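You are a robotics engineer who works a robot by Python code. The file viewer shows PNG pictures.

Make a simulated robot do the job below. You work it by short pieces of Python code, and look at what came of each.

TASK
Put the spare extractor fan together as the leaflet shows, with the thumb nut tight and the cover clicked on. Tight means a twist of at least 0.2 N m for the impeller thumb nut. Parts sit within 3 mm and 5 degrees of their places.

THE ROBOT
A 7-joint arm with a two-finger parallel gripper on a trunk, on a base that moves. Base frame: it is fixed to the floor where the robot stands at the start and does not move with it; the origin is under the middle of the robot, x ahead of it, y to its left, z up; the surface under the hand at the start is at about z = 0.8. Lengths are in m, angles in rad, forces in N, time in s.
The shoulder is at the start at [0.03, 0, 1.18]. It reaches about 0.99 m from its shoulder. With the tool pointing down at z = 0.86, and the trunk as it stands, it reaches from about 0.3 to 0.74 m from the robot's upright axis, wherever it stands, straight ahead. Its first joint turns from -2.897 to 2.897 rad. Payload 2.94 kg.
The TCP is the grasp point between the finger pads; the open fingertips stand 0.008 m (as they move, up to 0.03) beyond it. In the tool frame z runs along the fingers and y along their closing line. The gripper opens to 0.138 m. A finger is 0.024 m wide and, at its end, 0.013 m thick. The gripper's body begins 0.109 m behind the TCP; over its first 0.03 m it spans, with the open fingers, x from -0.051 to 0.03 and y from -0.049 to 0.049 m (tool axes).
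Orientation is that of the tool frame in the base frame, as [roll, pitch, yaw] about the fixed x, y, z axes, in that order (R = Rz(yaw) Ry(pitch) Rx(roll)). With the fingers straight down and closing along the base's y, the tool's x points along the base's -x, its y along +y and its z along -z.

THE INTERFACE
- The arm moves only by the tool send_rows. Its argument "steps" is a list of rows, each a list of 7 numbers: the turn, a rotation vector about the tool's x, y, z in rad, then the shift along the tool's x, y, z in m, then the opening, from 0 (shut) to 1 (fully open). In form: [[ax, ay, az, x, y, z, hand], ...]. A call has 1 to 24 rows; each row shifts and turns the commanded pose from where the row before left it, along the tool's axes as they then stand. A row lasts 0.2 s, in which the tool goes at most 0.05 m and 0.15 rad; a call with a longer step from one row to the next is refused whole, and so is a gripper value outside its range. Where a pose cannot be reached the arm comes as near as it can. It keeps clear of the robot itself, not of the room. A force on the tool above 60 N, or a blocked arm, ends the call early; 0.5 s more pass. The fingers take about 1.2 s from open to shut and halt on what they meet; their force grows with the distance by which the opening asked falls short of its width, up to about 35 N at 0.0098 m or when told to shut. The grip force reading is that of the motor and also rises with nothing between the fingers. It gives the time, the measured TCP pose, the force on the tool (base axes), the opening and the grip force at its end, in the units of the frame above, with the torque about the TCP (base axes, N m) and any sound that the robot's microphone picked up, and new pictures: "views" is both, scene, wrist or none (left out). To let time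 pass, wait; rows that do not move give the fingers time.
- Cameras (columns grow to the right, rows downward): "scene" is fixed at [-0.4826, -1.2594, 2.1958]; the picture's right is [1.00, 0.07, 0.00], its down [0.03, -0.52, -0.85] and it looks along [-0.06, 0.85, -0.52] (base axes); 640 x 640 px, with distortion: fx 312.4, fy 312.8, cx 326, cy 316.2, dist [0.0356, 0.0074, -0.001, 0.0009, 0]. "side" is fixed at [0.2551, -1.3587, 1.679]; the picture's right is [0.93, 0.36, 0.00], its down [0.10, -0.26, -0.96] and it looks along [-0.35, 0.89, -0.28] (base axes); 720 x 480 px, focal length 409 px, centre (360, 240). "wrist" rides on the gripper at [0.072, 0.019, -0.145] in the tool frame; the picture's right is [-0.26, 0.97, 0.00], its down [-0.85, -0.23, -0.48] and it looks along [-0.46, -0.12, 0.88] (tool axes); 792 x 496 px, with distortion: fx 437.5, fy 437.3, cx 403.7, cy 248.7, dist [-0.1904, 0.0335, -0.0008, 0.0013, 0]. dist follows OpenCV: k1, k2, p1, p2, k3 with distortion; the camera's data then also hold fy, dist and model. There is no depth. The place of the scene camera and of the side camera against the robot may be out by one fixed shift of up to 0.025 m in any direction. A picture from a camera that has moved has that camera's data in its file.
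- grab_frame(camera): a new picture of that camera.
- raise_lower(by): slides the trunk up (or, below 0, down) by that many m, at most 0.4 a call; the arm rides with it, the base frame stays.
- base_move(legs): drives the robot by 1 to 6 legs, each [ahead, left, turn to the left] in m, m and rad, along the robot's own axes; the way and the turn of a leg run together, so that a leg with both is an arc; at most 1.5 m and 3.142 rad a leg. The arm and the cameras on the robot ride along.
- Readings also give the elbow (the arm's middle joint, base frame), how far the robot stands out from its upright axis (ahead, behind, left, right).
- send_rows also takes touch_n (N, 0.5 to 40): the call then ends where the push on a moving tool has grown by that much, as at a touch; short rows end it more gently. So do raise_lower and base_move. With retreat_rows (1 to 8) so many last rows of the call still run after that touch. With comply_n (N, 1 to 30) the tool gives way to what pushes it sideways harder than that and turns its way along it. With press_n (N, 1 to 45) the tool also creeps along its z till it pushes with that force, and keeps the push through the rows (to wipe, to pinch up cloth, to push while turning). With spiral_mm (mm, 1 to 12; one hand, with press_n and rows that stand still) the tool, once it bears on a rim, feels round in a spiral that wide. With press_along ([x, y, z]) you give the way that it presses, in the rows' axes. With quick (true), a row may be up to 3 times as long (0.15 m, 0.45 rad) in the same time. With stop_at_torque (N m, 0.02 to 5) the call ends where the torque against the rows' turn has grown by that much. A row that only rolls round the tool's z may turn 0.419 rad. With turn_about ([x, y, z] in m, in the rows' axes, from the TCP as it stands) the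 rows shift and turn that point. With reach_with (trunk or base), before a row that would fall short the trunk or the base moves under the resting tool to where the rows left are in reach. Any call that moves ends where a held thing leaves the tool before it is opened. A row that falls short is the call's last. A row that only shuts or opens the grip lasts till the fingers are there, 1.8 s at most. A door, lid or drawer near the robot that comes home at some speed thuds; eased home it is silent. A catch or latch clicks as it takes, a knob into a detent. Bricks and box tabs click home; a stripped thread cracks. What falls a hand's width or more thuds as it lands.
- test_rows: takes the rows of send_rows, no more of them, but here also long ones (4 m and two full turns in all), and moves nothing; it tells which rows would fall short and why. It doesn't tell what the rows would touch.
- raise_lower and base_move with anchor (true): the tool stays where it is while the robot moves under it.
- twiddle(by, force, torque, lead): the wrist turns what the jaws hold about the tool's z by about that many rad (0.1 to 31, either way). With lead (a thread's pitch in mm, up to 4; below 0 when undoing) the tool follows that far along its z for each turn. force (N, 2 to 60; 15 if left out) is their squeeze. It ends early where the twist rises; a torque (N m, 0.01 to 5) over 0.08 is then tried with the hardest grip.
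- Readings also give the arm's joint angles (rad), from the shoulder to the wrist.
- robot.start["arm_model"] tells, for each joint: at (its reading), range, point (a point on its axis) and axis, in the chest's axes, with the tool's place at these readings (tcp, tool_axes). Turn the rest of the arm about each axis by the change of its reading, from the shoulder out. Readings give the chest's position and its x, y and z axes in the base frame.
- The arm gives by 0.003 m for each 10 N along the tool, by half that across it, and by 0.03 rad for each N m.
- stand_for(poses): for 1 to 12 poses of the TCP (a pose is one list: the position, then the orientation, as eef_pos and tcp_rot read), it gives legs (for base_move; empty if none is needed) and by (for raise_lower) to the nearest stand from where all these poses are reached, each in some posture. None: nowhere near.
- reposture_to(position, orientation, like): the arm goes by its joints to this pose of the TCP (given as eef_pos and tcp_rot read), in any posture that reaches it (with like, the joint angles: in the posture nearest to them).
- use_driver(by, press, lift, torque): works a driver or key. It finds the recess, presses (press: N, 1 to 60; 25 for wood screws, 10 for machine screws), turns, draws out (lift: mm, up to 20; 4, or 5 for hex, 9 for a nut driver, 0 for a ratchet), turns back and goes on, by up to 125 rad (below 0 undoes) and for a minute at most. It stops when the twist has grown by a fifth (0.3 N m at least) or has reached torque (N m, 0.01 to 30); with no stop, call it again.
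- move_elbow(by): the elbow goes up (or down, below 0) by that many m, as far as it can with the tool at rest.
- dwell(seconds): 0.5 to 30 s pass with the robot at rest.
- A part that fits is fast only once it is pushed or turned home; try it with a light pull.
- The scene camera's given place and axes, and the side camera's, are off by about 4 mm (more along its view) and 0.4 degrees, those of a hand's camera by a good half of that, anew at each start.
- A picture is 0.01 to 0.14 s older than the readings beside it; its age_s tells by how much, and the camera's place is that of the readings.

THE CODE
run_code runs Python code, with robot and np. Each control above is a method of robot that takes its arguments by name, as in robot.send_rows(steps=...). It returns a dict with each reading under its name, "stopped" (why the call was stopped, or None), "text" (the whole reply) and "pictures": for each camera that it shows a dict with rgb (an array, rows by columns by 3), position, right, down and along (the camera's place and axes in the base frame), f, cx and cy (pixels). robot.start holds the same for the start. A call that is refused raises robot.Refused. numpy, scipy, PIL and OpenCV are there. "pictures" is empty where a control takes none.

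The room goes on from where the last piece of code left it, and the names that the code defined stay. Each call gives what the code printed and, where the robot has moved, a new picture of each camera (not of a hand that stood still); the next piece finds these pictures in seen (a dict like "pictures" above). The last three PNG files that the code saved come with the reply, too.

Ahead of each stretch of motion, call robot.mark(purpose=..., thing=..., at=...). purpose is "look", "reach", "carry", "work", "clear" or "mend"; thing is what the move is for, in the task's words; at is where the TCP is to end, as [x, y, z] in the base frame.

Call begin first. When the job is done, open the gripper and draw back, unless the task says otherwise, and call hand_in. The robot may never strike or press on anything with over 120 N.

Request:
begin()

```text
The code runs in /workdir/runs/start0.
clock: 0.0
eef_pos: [0.386, 0.1943, 1.0646]
tcp_rot: [-3.141, 0.001, 3.14]
wrist_force: [-0.6, -1.1, -0.6]
moment: [-0.02, 0.0, 0.0]
gripper_width: 0.138
grip_force: 0.0
joint angles: [-0.23, 0.218, 0.3, 2.021, -0.082, 0.913, 0.574]
elbow: [0.1352, 0.0332, 1.5253]
trunk travel left (down, up): [-0.4, 0.054]
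robot x, y, heading: [-0.0004, 0.0008, 0.002]
stands out: [0.439, 0.283, 0.287, 0.283]
chest position: [-0.0006, -0.001, 1.1792]
chest axes: [[1.0, 0.0, 0.0], [0.0, 1.0, 0.0], [0.0, 0.0, 1.0]]
at 0 s; pictures: scene, wrist, side
```

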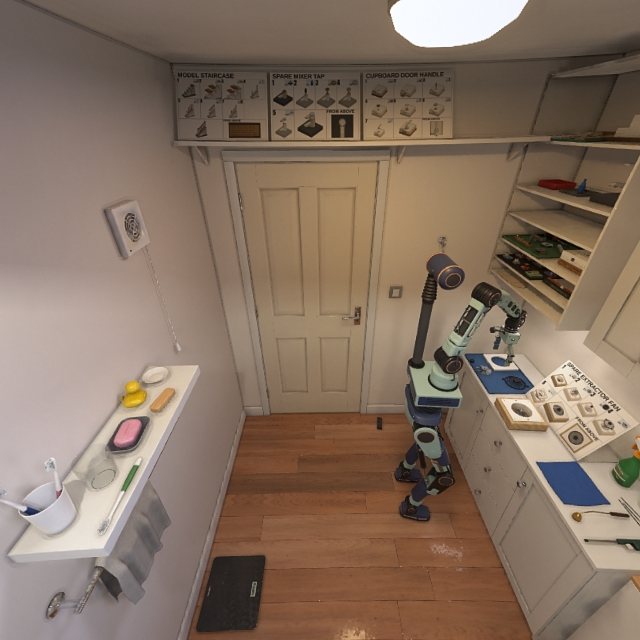

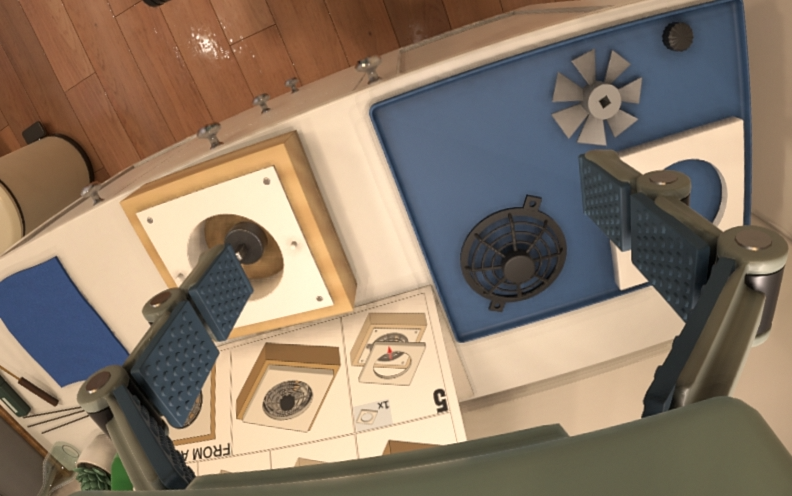

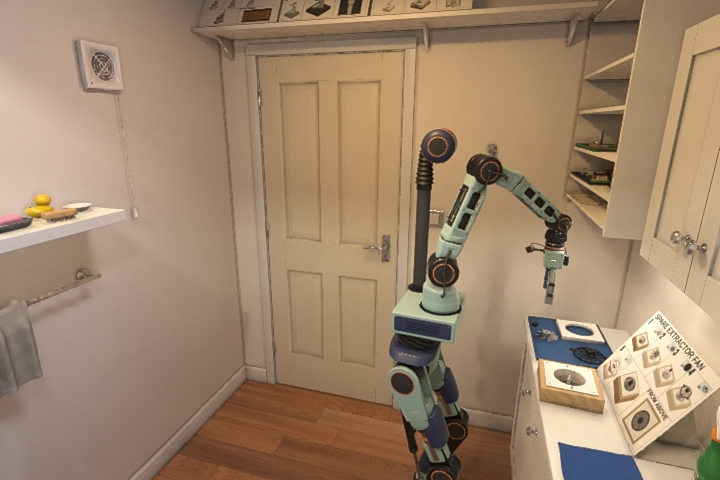

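```python
from PIL import Image
import cv2, os
print(robot.start.keys())
P=robot.start['pictures']
for k,v in P.items():
    print(k,{a:(b if a!='rgb' else b.shape) for a,b in v.items()})
print(robot.start['arm_model'])
def crop(img,box,s,name):
    im=Image.fromarray(img).crop(box)
    im=im.resize((int(im.width*s),int(im.height*s)),Image.LANCZOS); im.save(name); return im
crop(P['scene']['rgb'],(460,330,640,480),6,'a.png')
crop(P['side']['rgb'],(520,295,720,465),6,'b.png')
crop(P['wrist']['rgb'],(0,0,792,496),2,'c.png')
```

```text
dict_keys(['stopped', 'text', 'clock', 'eef_pos', 'tcp_rot', 'wrist_force', 'moment', 'gripper_width', 'grip_force', 'joint angles', 'elbow', 'trunk travel left (down, up)', 'robot x, y, heading', 'stands out', 'chest position', 'chest axes', 'pictures', 'arm_model'])
scene {'position': array([-0.4826, -1.2594,  2.1958]), 'right': array([0.9978, 0.0656, 0.    ]), 'down': array([ 0.0343, -0.5219, -0.8523]), 'along': array([-0.0559,  0.8505, -0.523 ]), 'f': 312.4, 'cx': 326.0, 'cy': 316.2, 'fy': 312.8, 'dist': array([ 0.0356,  0.0074, -0.001 ,  0.0009,  0.    ]), 'model': 'radial', 'age_s': 0.093, 'rgb': (640, 640, 3)}
wrist {'position': array([0.3133, 0.2139, 1.2104]), 'right': array([0.2629, 0.9649, 0.001 ]), 'down': array([ 0.8484, -0.2317,  0.4758]), 'along': array([ 0.4593, -0.1243, -0.8795]), 'f': 437.5, 'cx': 403.7, 'cy': 248.7, 'fy': 437.3, 'dist': array([-0.1904,  0.0335, -0.0008,  0.0013,  0.    ]), 'model': 'radial', 'age_s': 0.016, 'rgb': (496, 792, 3)}
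side {'position': array([ 0.2551, -1.3587,  1.679 ]), 'right': array([0.9312, 0.3645, 0.    ]), 'down': array([ 0.1015, -0.2594, -0.9604]), 'along': array([-0.3501,  0.8943, -0.2786]), 'f': 409.2, 'cx': 360.0, 'cy': 240.0, 'age_s': 0.122, 'rgb': (480, 720, 3)}
{'at': [-0.23021, 0.21869, 0.30089, 2.02109, -0.08116, 0.91298, 0.57404], 'range': [[-2.86234, 2.86234], [-1.46608, 2.05949], [-2.56563, 2.56563], [0.03491, 2.56563], [-2.86234, 2.86234], [-2.00713, 2.00713], [-3.00197, 3.00197]], 'point': [[0.03, 0.0, -0.14], [0.03, 0.0, 0.0], [0.0528, 0.0054, 0.1054], [0.1348, 0.035, 0.3443], [0.2282, 0.0921, 0.3028], [0.3864, 0.1944, 0.1573], [0.3864, 0.1944, 0.0873]], 'axis': [[0.0, 0.0, -1.0], [-0.2282, 0.9736, 0.0], [0.2113, 0.0495, 0.9762], [-0.4996, 0.8639, 0.0643], [0.6644, 0.4298, -0.6114], [-0.543, 0.8397, 0.0001], [-0.0001, 0.0001, -1.0]], 'slides': [False, False, False, False, False, False, False], 'tcp': [0.3863, 0.1944, -0.1147], 'tool_axes': [[-1.0, 0.0, 0.0001], [0.0, 1.0, 0.0001], [-0.0001, 0.0001, -1.0]]}
at 0 s; pictures: a.png, b.png, c.png
```

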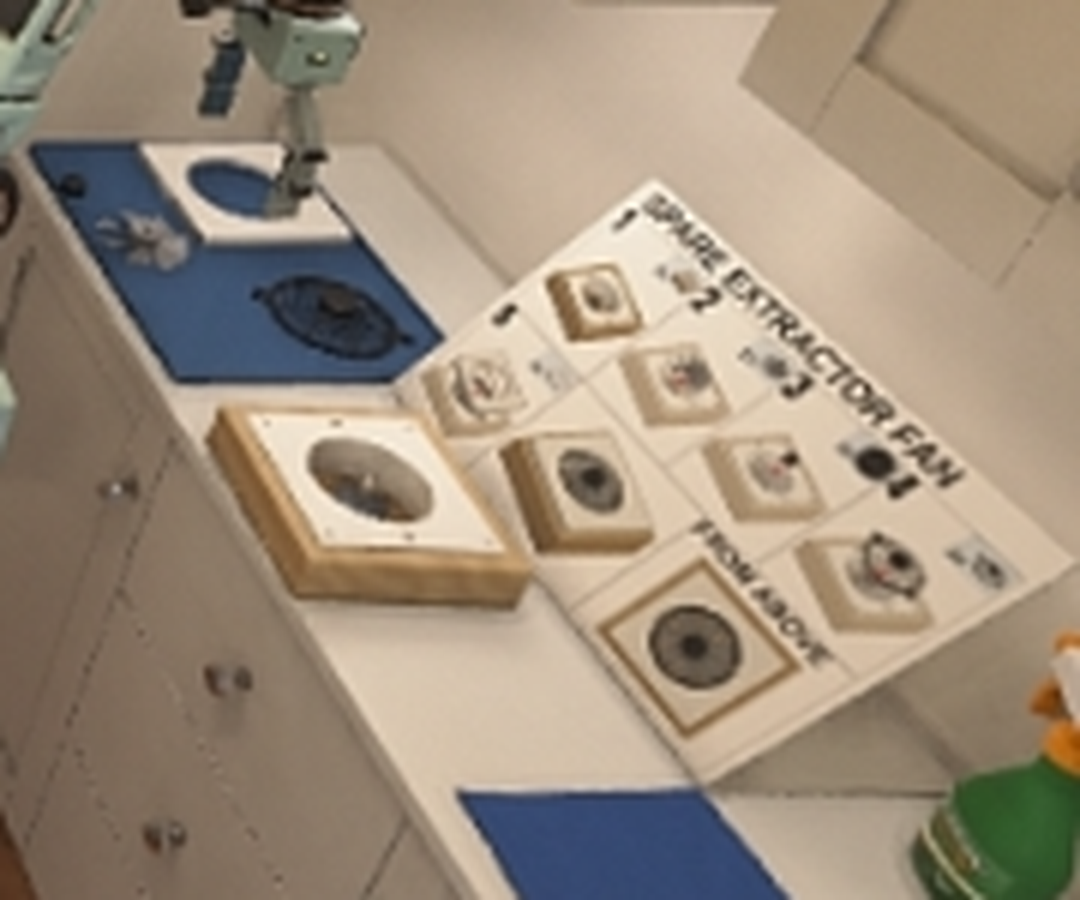

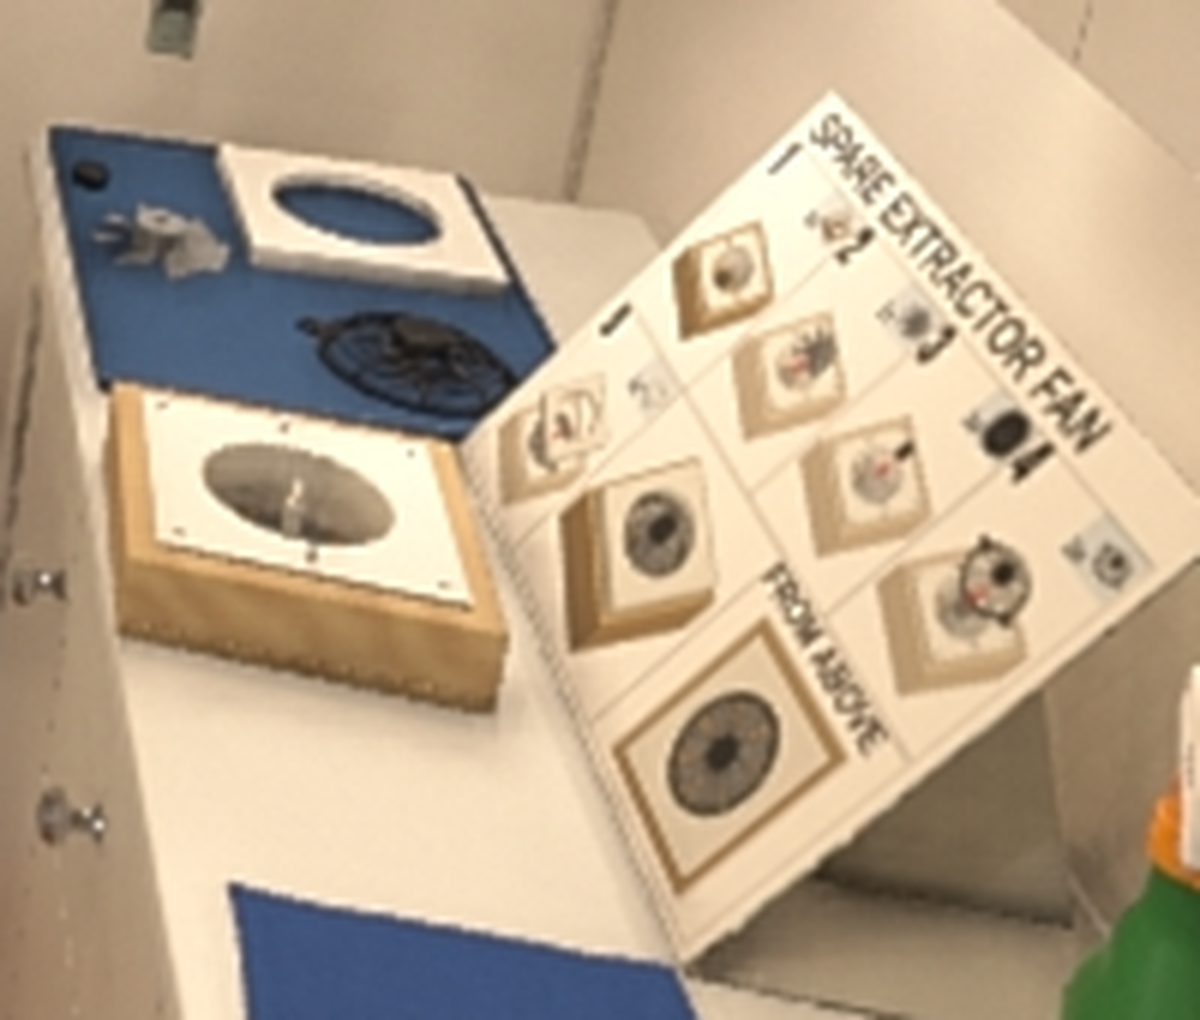

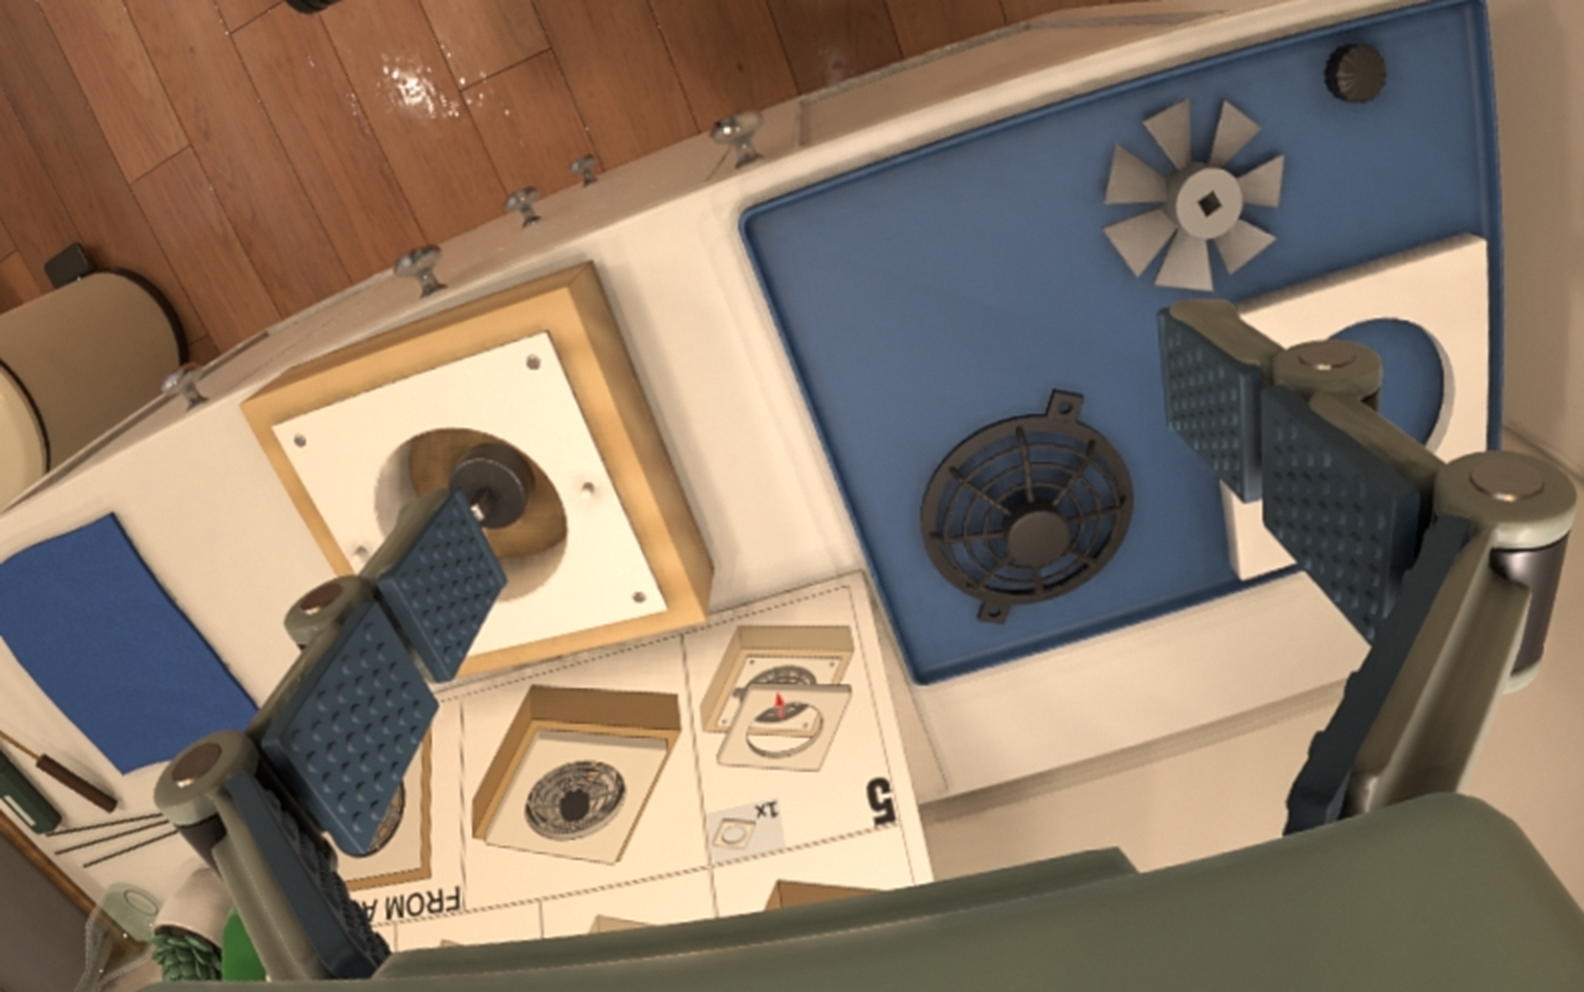

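```python
from scipy.spatial.transform import Rotation as Rot
def camK(c):
    K=np.array([[c['f'],0,c['cx']],[0,c.get('fy',c['f']),c['cy']],[0,0,1.]])
    d=np.array(c.get('dist',np.zeros(5)),float)
    R=np.array([c['right'],c['down'],c['along']],float)
    u,_,vt=np.linalg.svd(R); R=u@vt
    return K,d,R,np.array(c['position'],float)
def proj(c,X):
    K,d,R,p=camK(c); X=np.asarray(X,float); sh=X.shape[:-1]
    Y=(X.reshape(-1,3)-p)@R.T
    x=Y[:,0]/Y[:,2]; y=Y[:,1]/Y[:,2]; r2=x*x+y*y
    f=1+d[0]*r2+d[1]*r2**2+d[4]*r2**3
    xd=x*f+2*d[2]*x*y+d[3]*(r2+2*x*x); yd=y*f+d[2]*(r2+2*y*y)+2*d[3]*x*y
    uv=np.stack([K[0,0]*xd+K[0,2],K[1,1]*yd+K[1,2]],-1)
    uv[Y[:,2]<=0]=-1e4
    return uv.reshape(sh+(2,))
def ray(c,uv):
    K,d,R,p=camK(c)
    n=cv2.undistortPointsIter(np.array(uv,float).reshape(-1,1,2),K,d,None,None,(3,100,1e-10)).reshape(-1,2)
    v=np.c_[n,np.ones(len(n))]@R
    v/=np.linalg.norm(v,axis=1,keepdims=True)
    return p,(v[0] if np.ndim(uv)==1 else v)
def onz(c,uv,z):
    p,v=ray(c,uv)
    return p+v*((z-p[2])/v[...,2])[...,None] if v.ndim>1 else p+v*(z-p[2])/v[2]
def tri(*obs):
    A=np.zeros((3,3));b=np.zeros(3);L=[]
    for c,uv in obs:
        p,v=ray(c,uv); M=np.eye(3)-np.outer(v,v); A+=M;b+=M@p;L.append((M,p))
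    X=np.linalg.solve(A,b)
    return X,[round(float(np.linalg.norm(M@(X-p))),4) for M,p in L]
def planeview(c,o,eu,ev,w,h,res):
    u,v=np.meshgrid(np.arange(int(w/res))*res,np.arange(int(h/res))*res)
    X=np.array(o)+u[...,None]*np.array(eu)+v[...,None]*np.array(ev)
    m=proj(c,X).astype(np.float32)
    return cv2.remap(c['rgb'],m[...,0],m[...,1],cv2.INTER_CUBIC)
def ortho(c,x0,x1,y0,y1,z,res,name=None,grid=0.02):
    # picture up = +x, picture left = +y
    im=planeview(c,[x1,y1,z],[0,-1,0],[-1,0,0],y1-y0,x1-x0,res).copy()
    if grid:
        for x in np.arange(np.ceil(x0/grid)*grid,x1,grid):
            r=int(round((x1-x)/res)); cv2.line(im,(0,r),(10,r),(255,0,0),1); cv2.putText(im,'%.3f'%x,(12,r+4),0,0.4,(255,0,0),1)
        for y in np.arange(np.ceil(y0/grid)*grid,y1,grid):
            r=int(round((y1-y)/res)); cv2.line(im,(r,0),(r,10),(255,0,0),1); cv2.putText(im,'%.3f'%y,(r-18,22),0,0.35,(255,0,0),1)
    if name: Image.fromarray(im).save(name)
    return im
W0,S0,C0=P['wrist'],P['side'],P['scene']
def sd(u,v): return (520+(u+.5)/6-.5,295+(v+.5)/6-.5)
def sc(u,v): return (460+(u+.5)/6-.5,330+(v+.5)/6-.5)
def wr(u,v): return ((u+.5)/2-.5,(v+.5)/2-.5)
print('plate corner near-left',tri((W0,wr(548,331)),(S0,sd(140,392)),(C0,sc(247,414))))
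print('plate corner near-right',tri((W0,wr(272,427)),(S0,sd(155,544)),(C0,sc(320,547))))
print('plate corner far-left',tri((W0,wr(667,609)),(S0,sd(426,445)),(C0,sc(415,420))))
print('nut',tri((W0,wr(1358,72)),(S0,sd(90,172)),(C0,sc(72,183))))
print('imp',tri((W0,wr(1209,202)),(S0,sd(154,213)),(C0,sc(140,222))))
print('guard',tri((W0,wr(1038,540)),(S0,sd(418,328)),(C0,sc(338,297))))
print('leaf TL',tri((S0,sd(831,90)),(C0,sc(655,178))))
print('leaf BL',tri((S0,sd(462,444)),(C0,sc(392,387)),(W0,wr(862,572))))
print('leaf BR',tri((S0,sd(682,968)),(C0,sc(703,783))))
ortho(W0,0.25,0.65,-0.25,0.55,0.8,0.0005,'a.png',0.05);
```

```text
plate corner near-left (array([0.39876432, 0.0769898 , 0.8647735 ]), [0.0101, 0.0057, 0.0145])
plate corner near-right (array([ 0.40116557, -0.07397648,  0.86140887]), [0.0088, 0.0053, 0.013])
plate corner far-left (array([0.54877697, 0.07905114, 0.86325977]), [0.0107, 0.0045, 0.0147])
nut (array([0.37781094, 0.44859726, 0.8288763 ]), [0.0066, 0.0081, 0.0109])
imp (array([0.41702499, 0.36461938, 0.84546989]), [0.0058, 0.0082, 0.0116])
guard (array([0.57116312, 0.26673619, 0.84053699]), [0.0094, 0.0063, 0.0149])
leaf TL (array([0.73771774, 0.1825935 , 1.07755952]), [0.0103, 0.0103])
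leaf BL (array([0.5860379 , 0.172424  , 0.81421866]), [0.0035, 0.0149, 0.0119])
leaf BR (array([ 0.61867015, -0.2543087 ,  0.82427581]), [0.0113, 0.0113])
at 0 s; pictures: a.png
```

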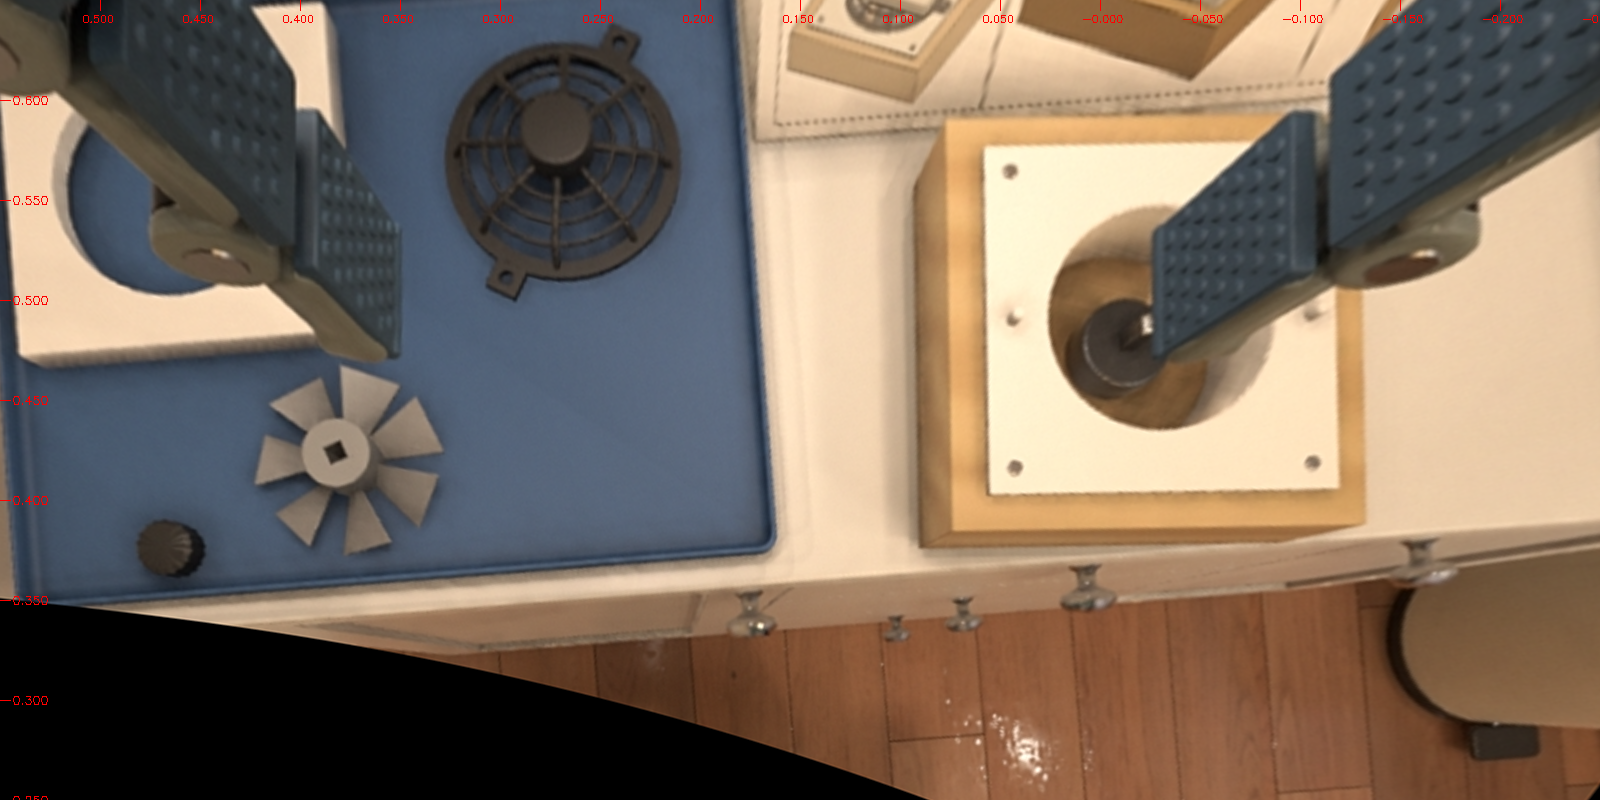

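```python
def rect(img,pts,w,h,name):
    H=cv2.getPerspectiveTransform(np.float32([[0,0],[w,0],[w,h],[0,h]]),np.float32(pts))
    im=cv2.warpPerspective(img,H,(w,h),flags=cv2.INTER_CUBIC|cv2.WARP_INVERSE_MAP); Image.fromarray(im).save(name); return im
fs=[robot.grab_frame(camera='side') for i in range(6)]
print(fs[0].keys(), fs[0]['text'])
sa=np.mean([f['pictures']['side']['rgb'] for f in fs],0).astype(np.uint8)
fs=[robot.grab_frame(camera='scene') for i in range(6)]
ca=np.mean([f['pictures']['scene']['rgb'] for f in fs],0).astype(np.uint8)
rect(sa,[sd(831,90),sd(1215,545),sd(682,968),sd(462,444)],1400,1000,'a.png')
rect(ca,[sc(655,178),sc(1078,562),sc(703,783),sc(392,387)],1400,1000,'b.png')
im=Image.fromarray(W0['rgb']).crop((150,280,480,480)).rotate(180); im.resize((im.width*5,im.height*5),Image.LANCZOS).save('c.png')
```

```text
dict_keys(['stopped', 'text', 'taken', 'pictures']) taken
at 0 s; pictures: a.png, b.png, c.png
```

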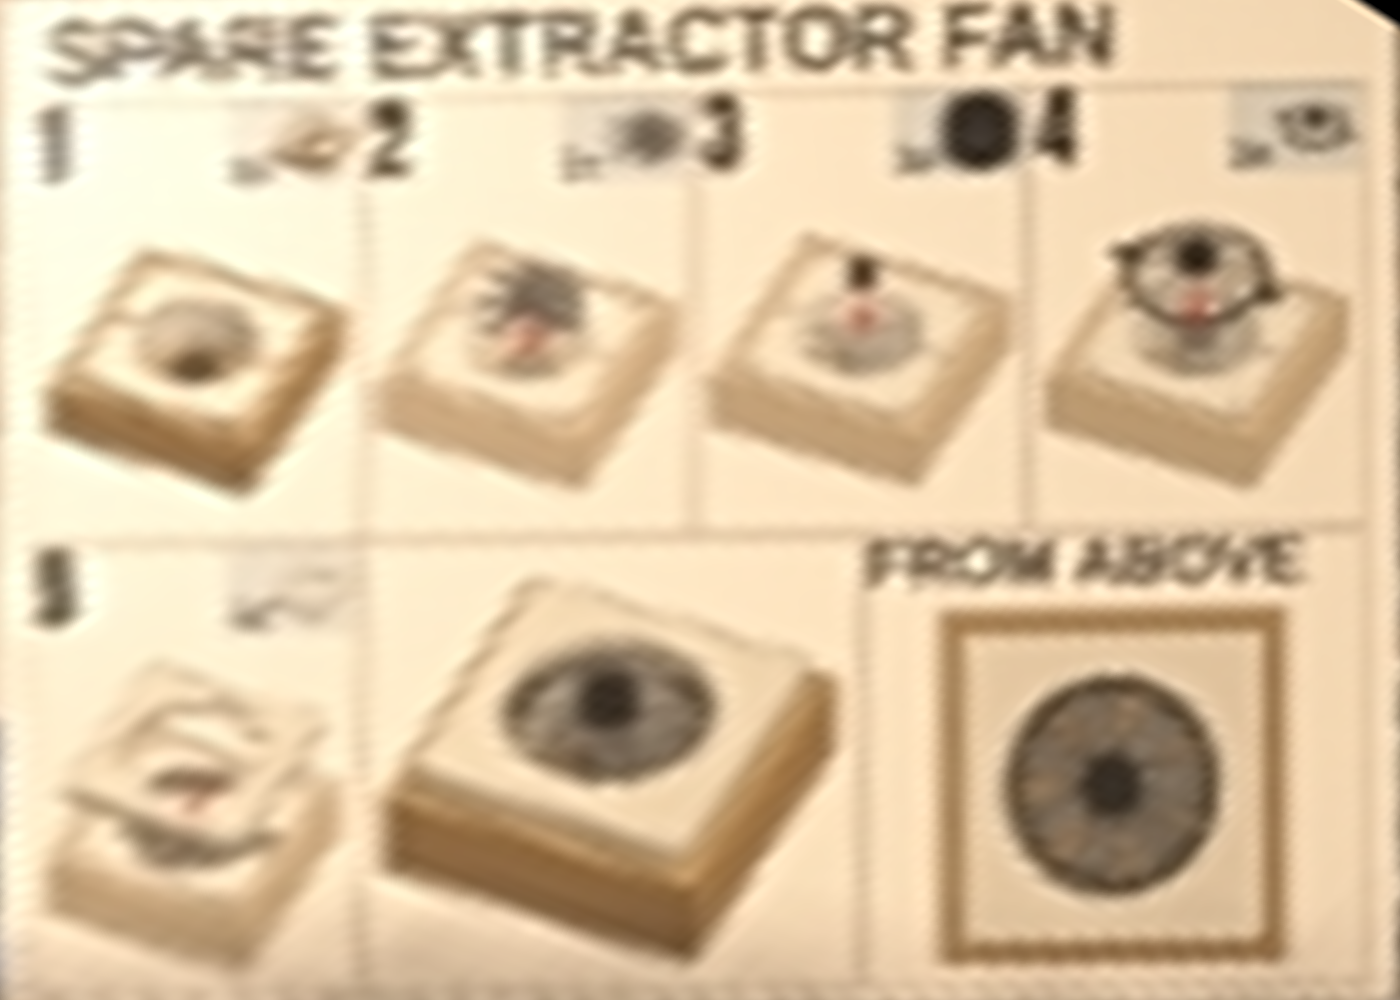

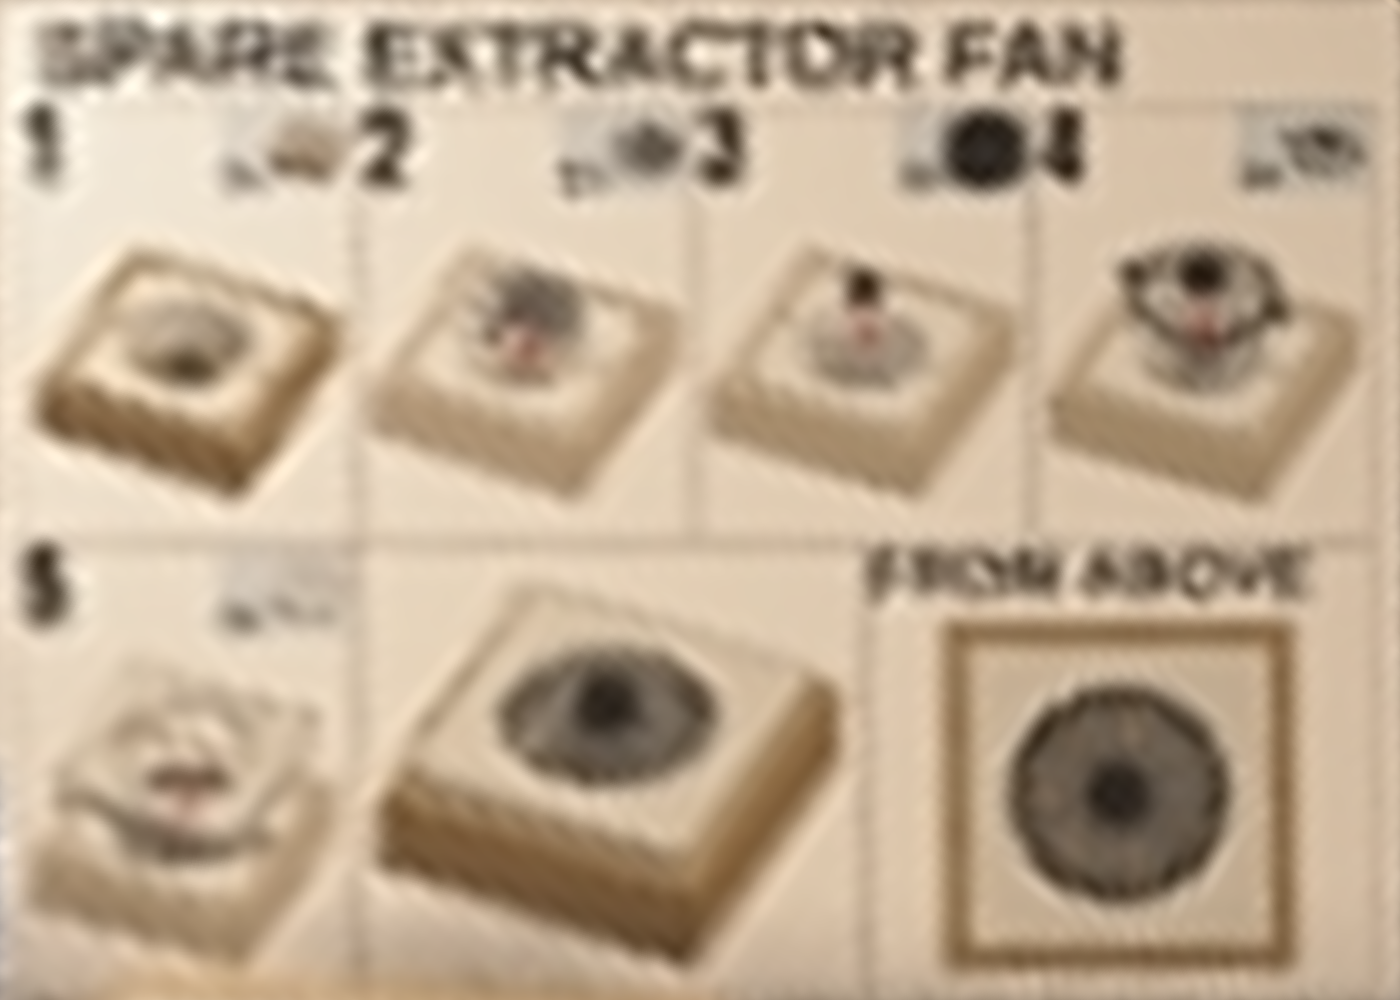

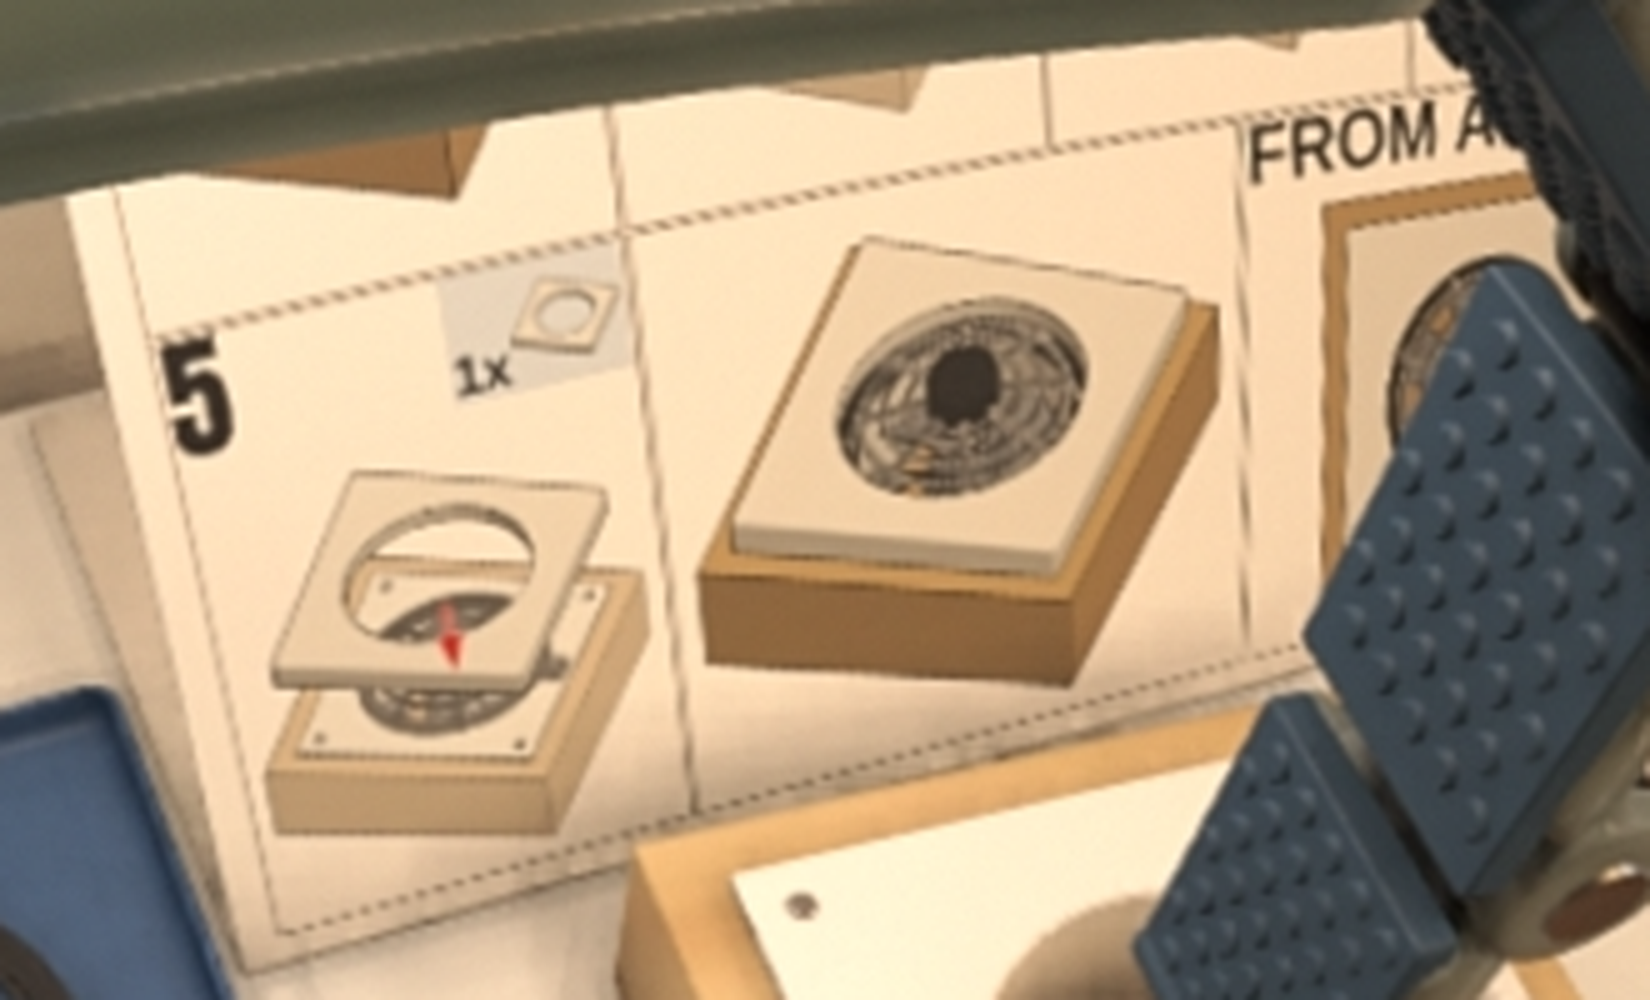

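```python
crop(ca,(420,220,640,440),5,'a.png')
crop(sa,(480,140,720,360),5,'b.png')
crop(W0['rgb'],(520,0,792,170),6,'c.png')
```

```text
at 0 s; pictures: a.png, b.png, c.png
```

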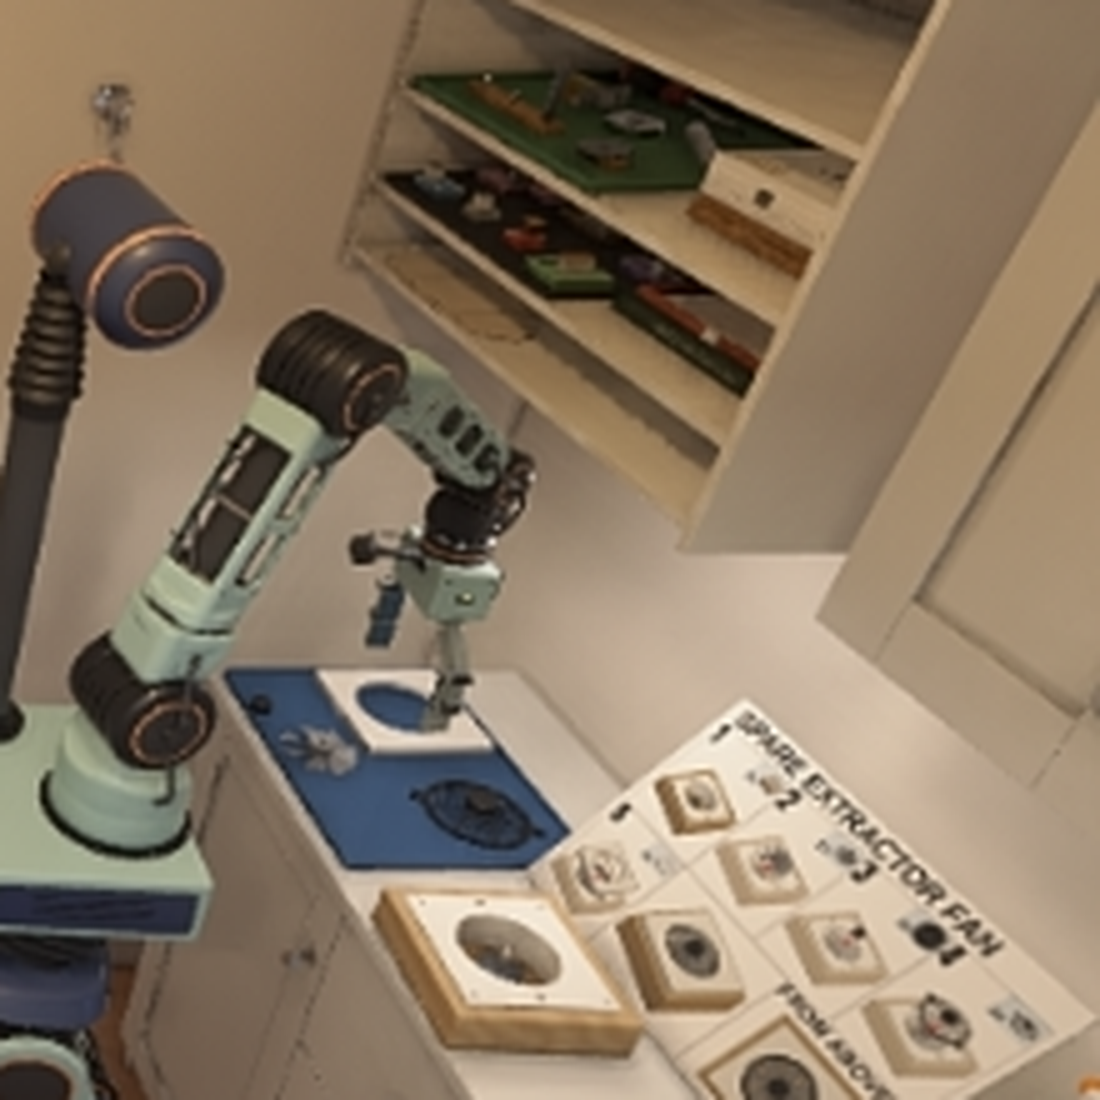

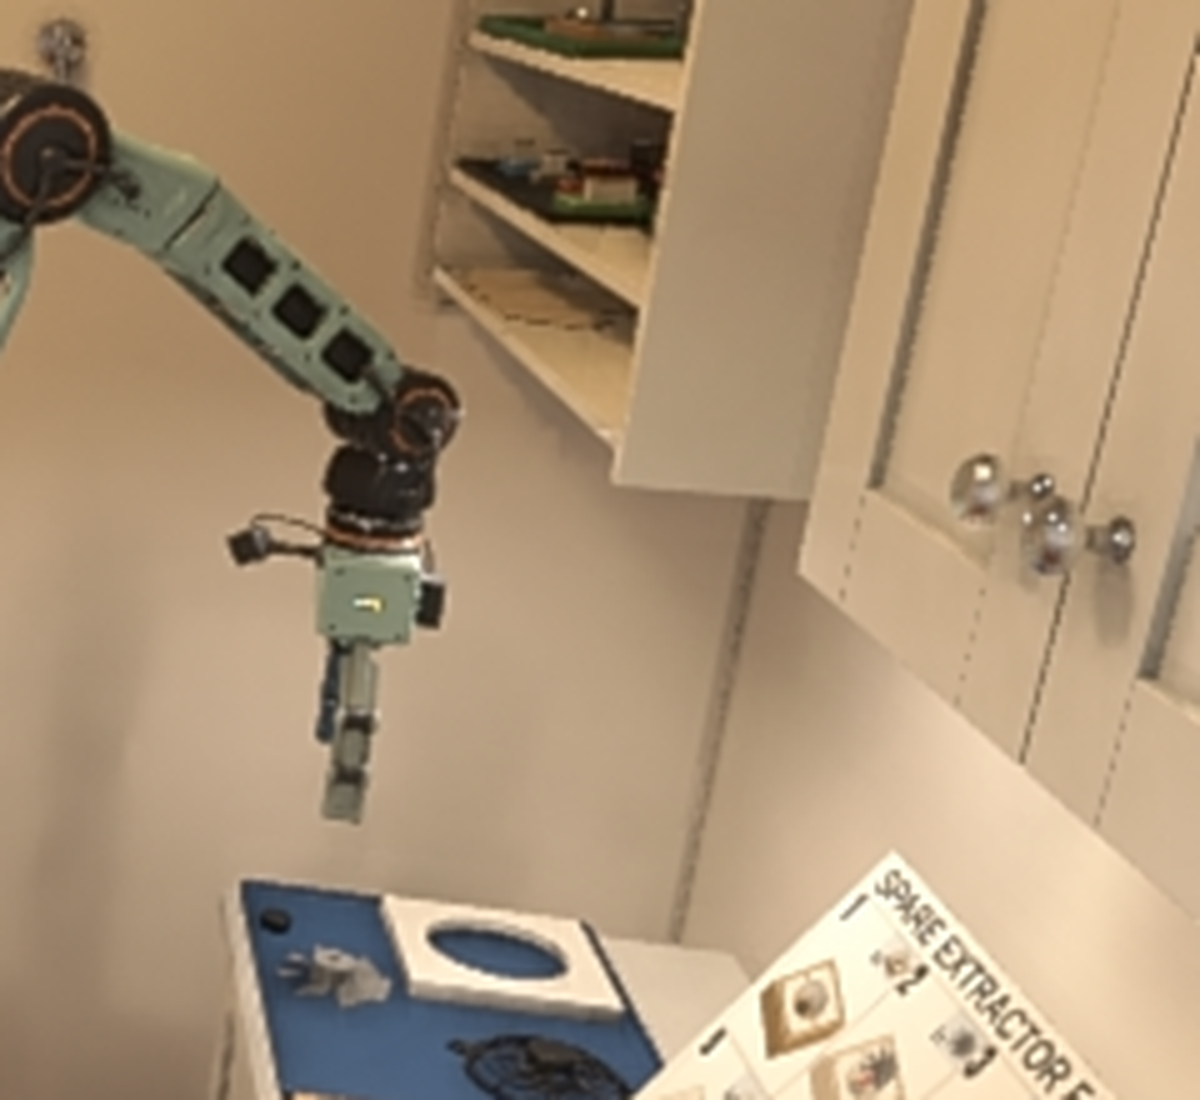

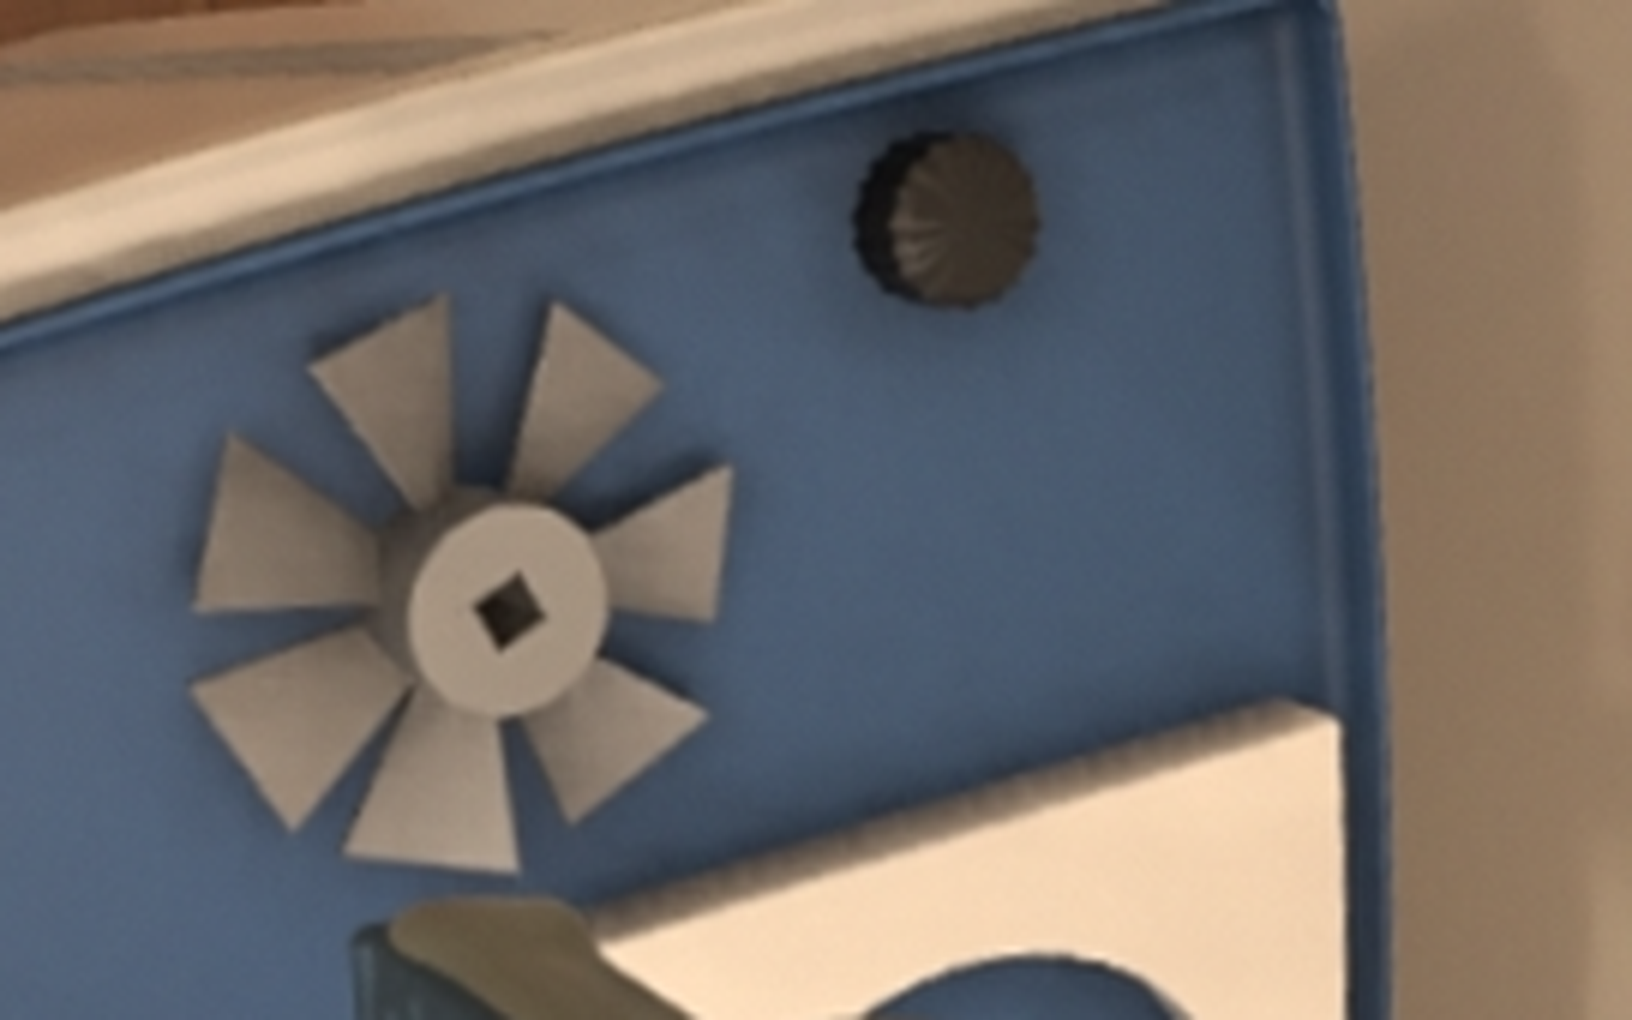

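```python
def sc2(u,v): return (420+(u+.5)/5-.5,220+(v+.5)/5-.5)
def sd2(u,v): return (480+(u+.5)/5-.5,140+(v+.5)/5-.5)
def w6(u,v): return (520+(u+.5)/6-.5,(v+.5)/6-.5)
print('shelf near', tri((C0,sc2(680,551)),(S0,sd2(613,484))))
print('shelf far', tri((C0,sc2(340,262)),(S0,sd2(422,300))))
print('cupb', tri((C0,sc2(817,614)),(S0,sd2(799,574))))
print('wristcam', tri((C0,sc2(364,548)),(S0,sd2(248,546))), W0['position'])
from scipy.optimize import least_squares
obs={'pNL':(wr(548,331),sd(140,392),sc(247,414)),
'pNR':(wr(272,427),sd(155,544),sc(320,547)),
'pFL':(wr(667,609),sd(426,445),sc(415,420)),
'nut':(w6(965,220),sd(90,170),sc(72,182)),
'imp':(w6(509,611),sd(154,213),sc(140,220)),
'guard':(wr(1038,540),sd(418,328),sc(338,297)),
'leafBL':(wr(862,572),sd(462,444),sc(392,387)),
'covNL':(w6(1338,722),sd(219,145),sc(139,144)),
'covFR':(wr(1240,580),sd(508,279),sc(352,236)),
'pinL':(wr(588,488),sd(285,423),sc(335,418)),
'pinR':(wr(360,552),sd(312,548),sc(409,532)),
'scrNL':(wr(533,362),sd(163,405),sc(268,423)),
'scrNR':(wr(299,440),sd(180,531),sc(329,533)),
'scrFL':(wr(639,597),sd(411,453),sc(410,428)),
}
names=list(obs)
def shifted(c,s):
    d=dict(c); d['position']=c['position']+s; return d
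def res(x):
    r=[]
    s1=x[:3]; s2=x[3:6]; Xs=x[6:].reshape(-1,3)
    for n,X in zip(names,Xs):
        for c,uv,wt in zip((W0,shifted(S0,s1),shifted(C0,s2)),obs[n],(1.5,1,1)):
            r+=list((proj(c,X)-uv)*wt)
    r+=list((s1-s2)/0.015); r+=list((s1+s2)/2/0.015)
    r+=list(proj(shifted(S0,s1),W0['position']-0.005*W0['along'])-sd2(248,546))
    r+=list(proj(shifted(C0,s2),W0['position']-0.005*W0['along'])-sc2(364,548))
    return np.array(r)
x0=np.r_[np.zeros(6),np.concatenate([tri(*zip((W0,S0,C0),obs[n]))[0] for n in names])]
s=least_squares(res,x0,loss='soft_l1')
np.set_printoptions(precision=4,suppress=True,linewidth=150)
print(s.x[:6],np.abs(s.fun).max())
for n,X in zip(names,s.x[6:].reshape(-1,3)): print(n,X)
shS,shC=s.x[:3],s.x[3:6]
```

```text
shelf near (array([0.5162126 , 0.0649827 , 1.34084033]), [0.009, 0.009])
shelf far (array([0.46091224, 0.76104346, 1.33368534]), [0.0099, 0.0099])
cupb (array([0.60967275, 0.00739412, 1.31232089]), [0.0113, 0.0113])
wristcam (array([0.31650968, 0.21389432, 1.23438298]), [0.0094, 0.0094]) [0.3133 0.2139 1.2104]
[-0.0027 -0.0011 -0.01   -0.0153 -0.002  -0.024 ] 1.1530783062861474
pNL [0.3926 0.0753 0.8489]
pNR [ 0.3954 -0.0791  0.8489]
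pFL [0.5445 0.0771 0.85  ]
nut [0.3759 0.4666 0.8022]
imp [0.4174 0.3727 0.8238]
guard [0.5696 0.2684 0.8257]
leafBL [0.5818 0.1726 0.7991]
covNL [0.4692 0.5329 0.8095]
covFR [0.6376 0.3826 0.8134]
pinL [0.4678 0.0656 0.8531]
pinR [ 0.4695 -0.0637  0.8549]
scrNL [0.4038 0.0635 0.8498]
scrNR [ 0.4055 -0.0664  0.8511]
scrFL [0.5345 0.0655 0.8492]
at 0 s; pictures: none, as the robot has not moved
```

```python
Q=onz(W0,np.array([w6(520,571),w6(545,613),w6(499,653),w6(473,608)]),0.824)
print(Q,Q.mean(0))
def sqang(Q):
    d=np.roll(Q,-1,0)-Q; a=np.arctan2(d[:,1],d[:,0]); return np.degrees(np.angle(np.sum(np.exp(4j*a)))/4), np.linalg.norm(d,axis=1)
print(sqang(Q))
AM=robot.start['arm_model']
def fk(q,chest):
    pts=[np.array(p,float) for p in AM['point']]+[np.array(AM['tcp'],float)]
    ax=[np.array(a,float)/np.linalg.norm(a) for a in AM['axis']]
    Rt=np.array(AM['tool_axes'],float).T
    for i in range(7):
        Ri=Rot.from_rotvec(ax[i]*(q[i]-AM['at'][i])).as_matrix()
        for j in range(i+1,8): pts[j]=pts[i]+Ri@(pts[j]-pts[i])
        for j in range(i+1,7): ax[j]=Ri@ax[j]
        Rt=Ri@Rt
    return np.array(pts)+np.array(chest),Rt
def Rdown(yaw):  # yaw = turn about base z from the start attitude
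    return Rot.from_euler('z',yaw).as_matrix()@np.diag([-1.,1,-1])
def ik(p,R,q0,chest):
    def f(q):
        pts,Rt=fk(q,chest)
        return np.r_[(pts[7]-p)*100,Rot.from_matrix(Rt@R.T).as_rotvec()*30,(q-q0)*0.05]
    return least_squares(f,np.array(q0,float)).x
def shelfclear(q,chest):
    pts,_=fk(q,chest); m=9
    for a,b in ((3,4),(4,5),(5,6)):
        for t in np.linspace(0,1,12):
            X=pts[a]*(1-t)+pts[b]*t
            fx=0.505-(X[1]-0.06)*0.08
            d=np.linalg.norm([max(0,fx-X[0]),max(0,0.06-X[1]),max(0,1.315-X[2])])
            d2=np.linalg.norm([max(0,0.60-X[0]),max(0,1.29-X[2])])
            m=min(m,d,d2)
    return m
last=robot.start
q=np.array(last['joint angles']); ch=np.array(last['chest position'])
for p in ([0.417,0.373,0.93],[0.417,0.373,0.84],[0.47,0.0,0.93],[0.47,0,0.96],[0.376,0.466,0.9],[0.57,0.268,0.85],[0.57,0.268,0.90],[0.55,0.39,0.88],[0.49,0.45,0.88]):
    qq=ik(np.array(p),Rdown(0),q,ch); print(p,qq,fk(qq,ch)[0][3],round(shelfclear(qq,ch),3))
```

```text
[[0.4118 0.375  0.824 ]
 [0.4189 0.3783 0.824 ]
 [0.4235 0.3704 0.824 ]
 [0.4158 0.367  0.824 ]] [0.4175 0.3727 0.824 ]
(np.float64(26.301197110931593), array([0.0079, 0.0092, 0.0084, 0.009 ]))
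[0.417, 0.373, 0.93] [-0.622   0.7419  0.2039  1.6201 -0.192   0.7994  0.908 ] [0.2431 0.1608 1.4219] 0.116
[0.417, 0.373, 0.84] [-0.6688  0.9114  0.1383  1.6041 -0.1837  0.6388  0.9019] [0.266  0.192  1.3729] 0.148
[0.47, 0.0, 0.93] [ 0.1643  0.5467  0.2007  2.0002 -0.1815  0.6115  0.1569] [ 0.2434 -0.0295  1.4693] 0.118
[0.47, 0, 0.96] [ 0.1642  0.4826  0.2     1.991  -0.1468  0.6815  0.1278] [ 0.2246 -0.0264  1.4825] 0.105
[0.376, 0.466, 0.9] [-0.8157  0.8891  0.181   1.4269 -0.1884  0.8425  1.0567] [0.231  0.2222 1.3799] 0.158
[0.57, 0.268, 0.85] [-0.3596  1.0325  0.1706  1.3004 -0.1997  0.8252  0.5842] [0.3328 0.1193 1.3348] 0.074
[0.57, 0.268, 0.9] [-0.3494  0.9441  0.187   1.3145 -0.1933  0.9006  0.5809] [0.3197 0.1116 1.3631] 0.052
[0.55, 0.39, 0.88] [-0.5571  1.1123  0.1797  1.0295 -0.1898  1.0144  0.7385] [0.3128 0.1828 1.3083] 0.085
[0.49, 0.45, 0.88] [-0.6856  1.0914  0.1775  1.0729 -0.1882  0.992   0.872 ] [0.2848 0.2158 1.3153] 0.108
at 0 s; pictures: none, as the robot has not moved
```

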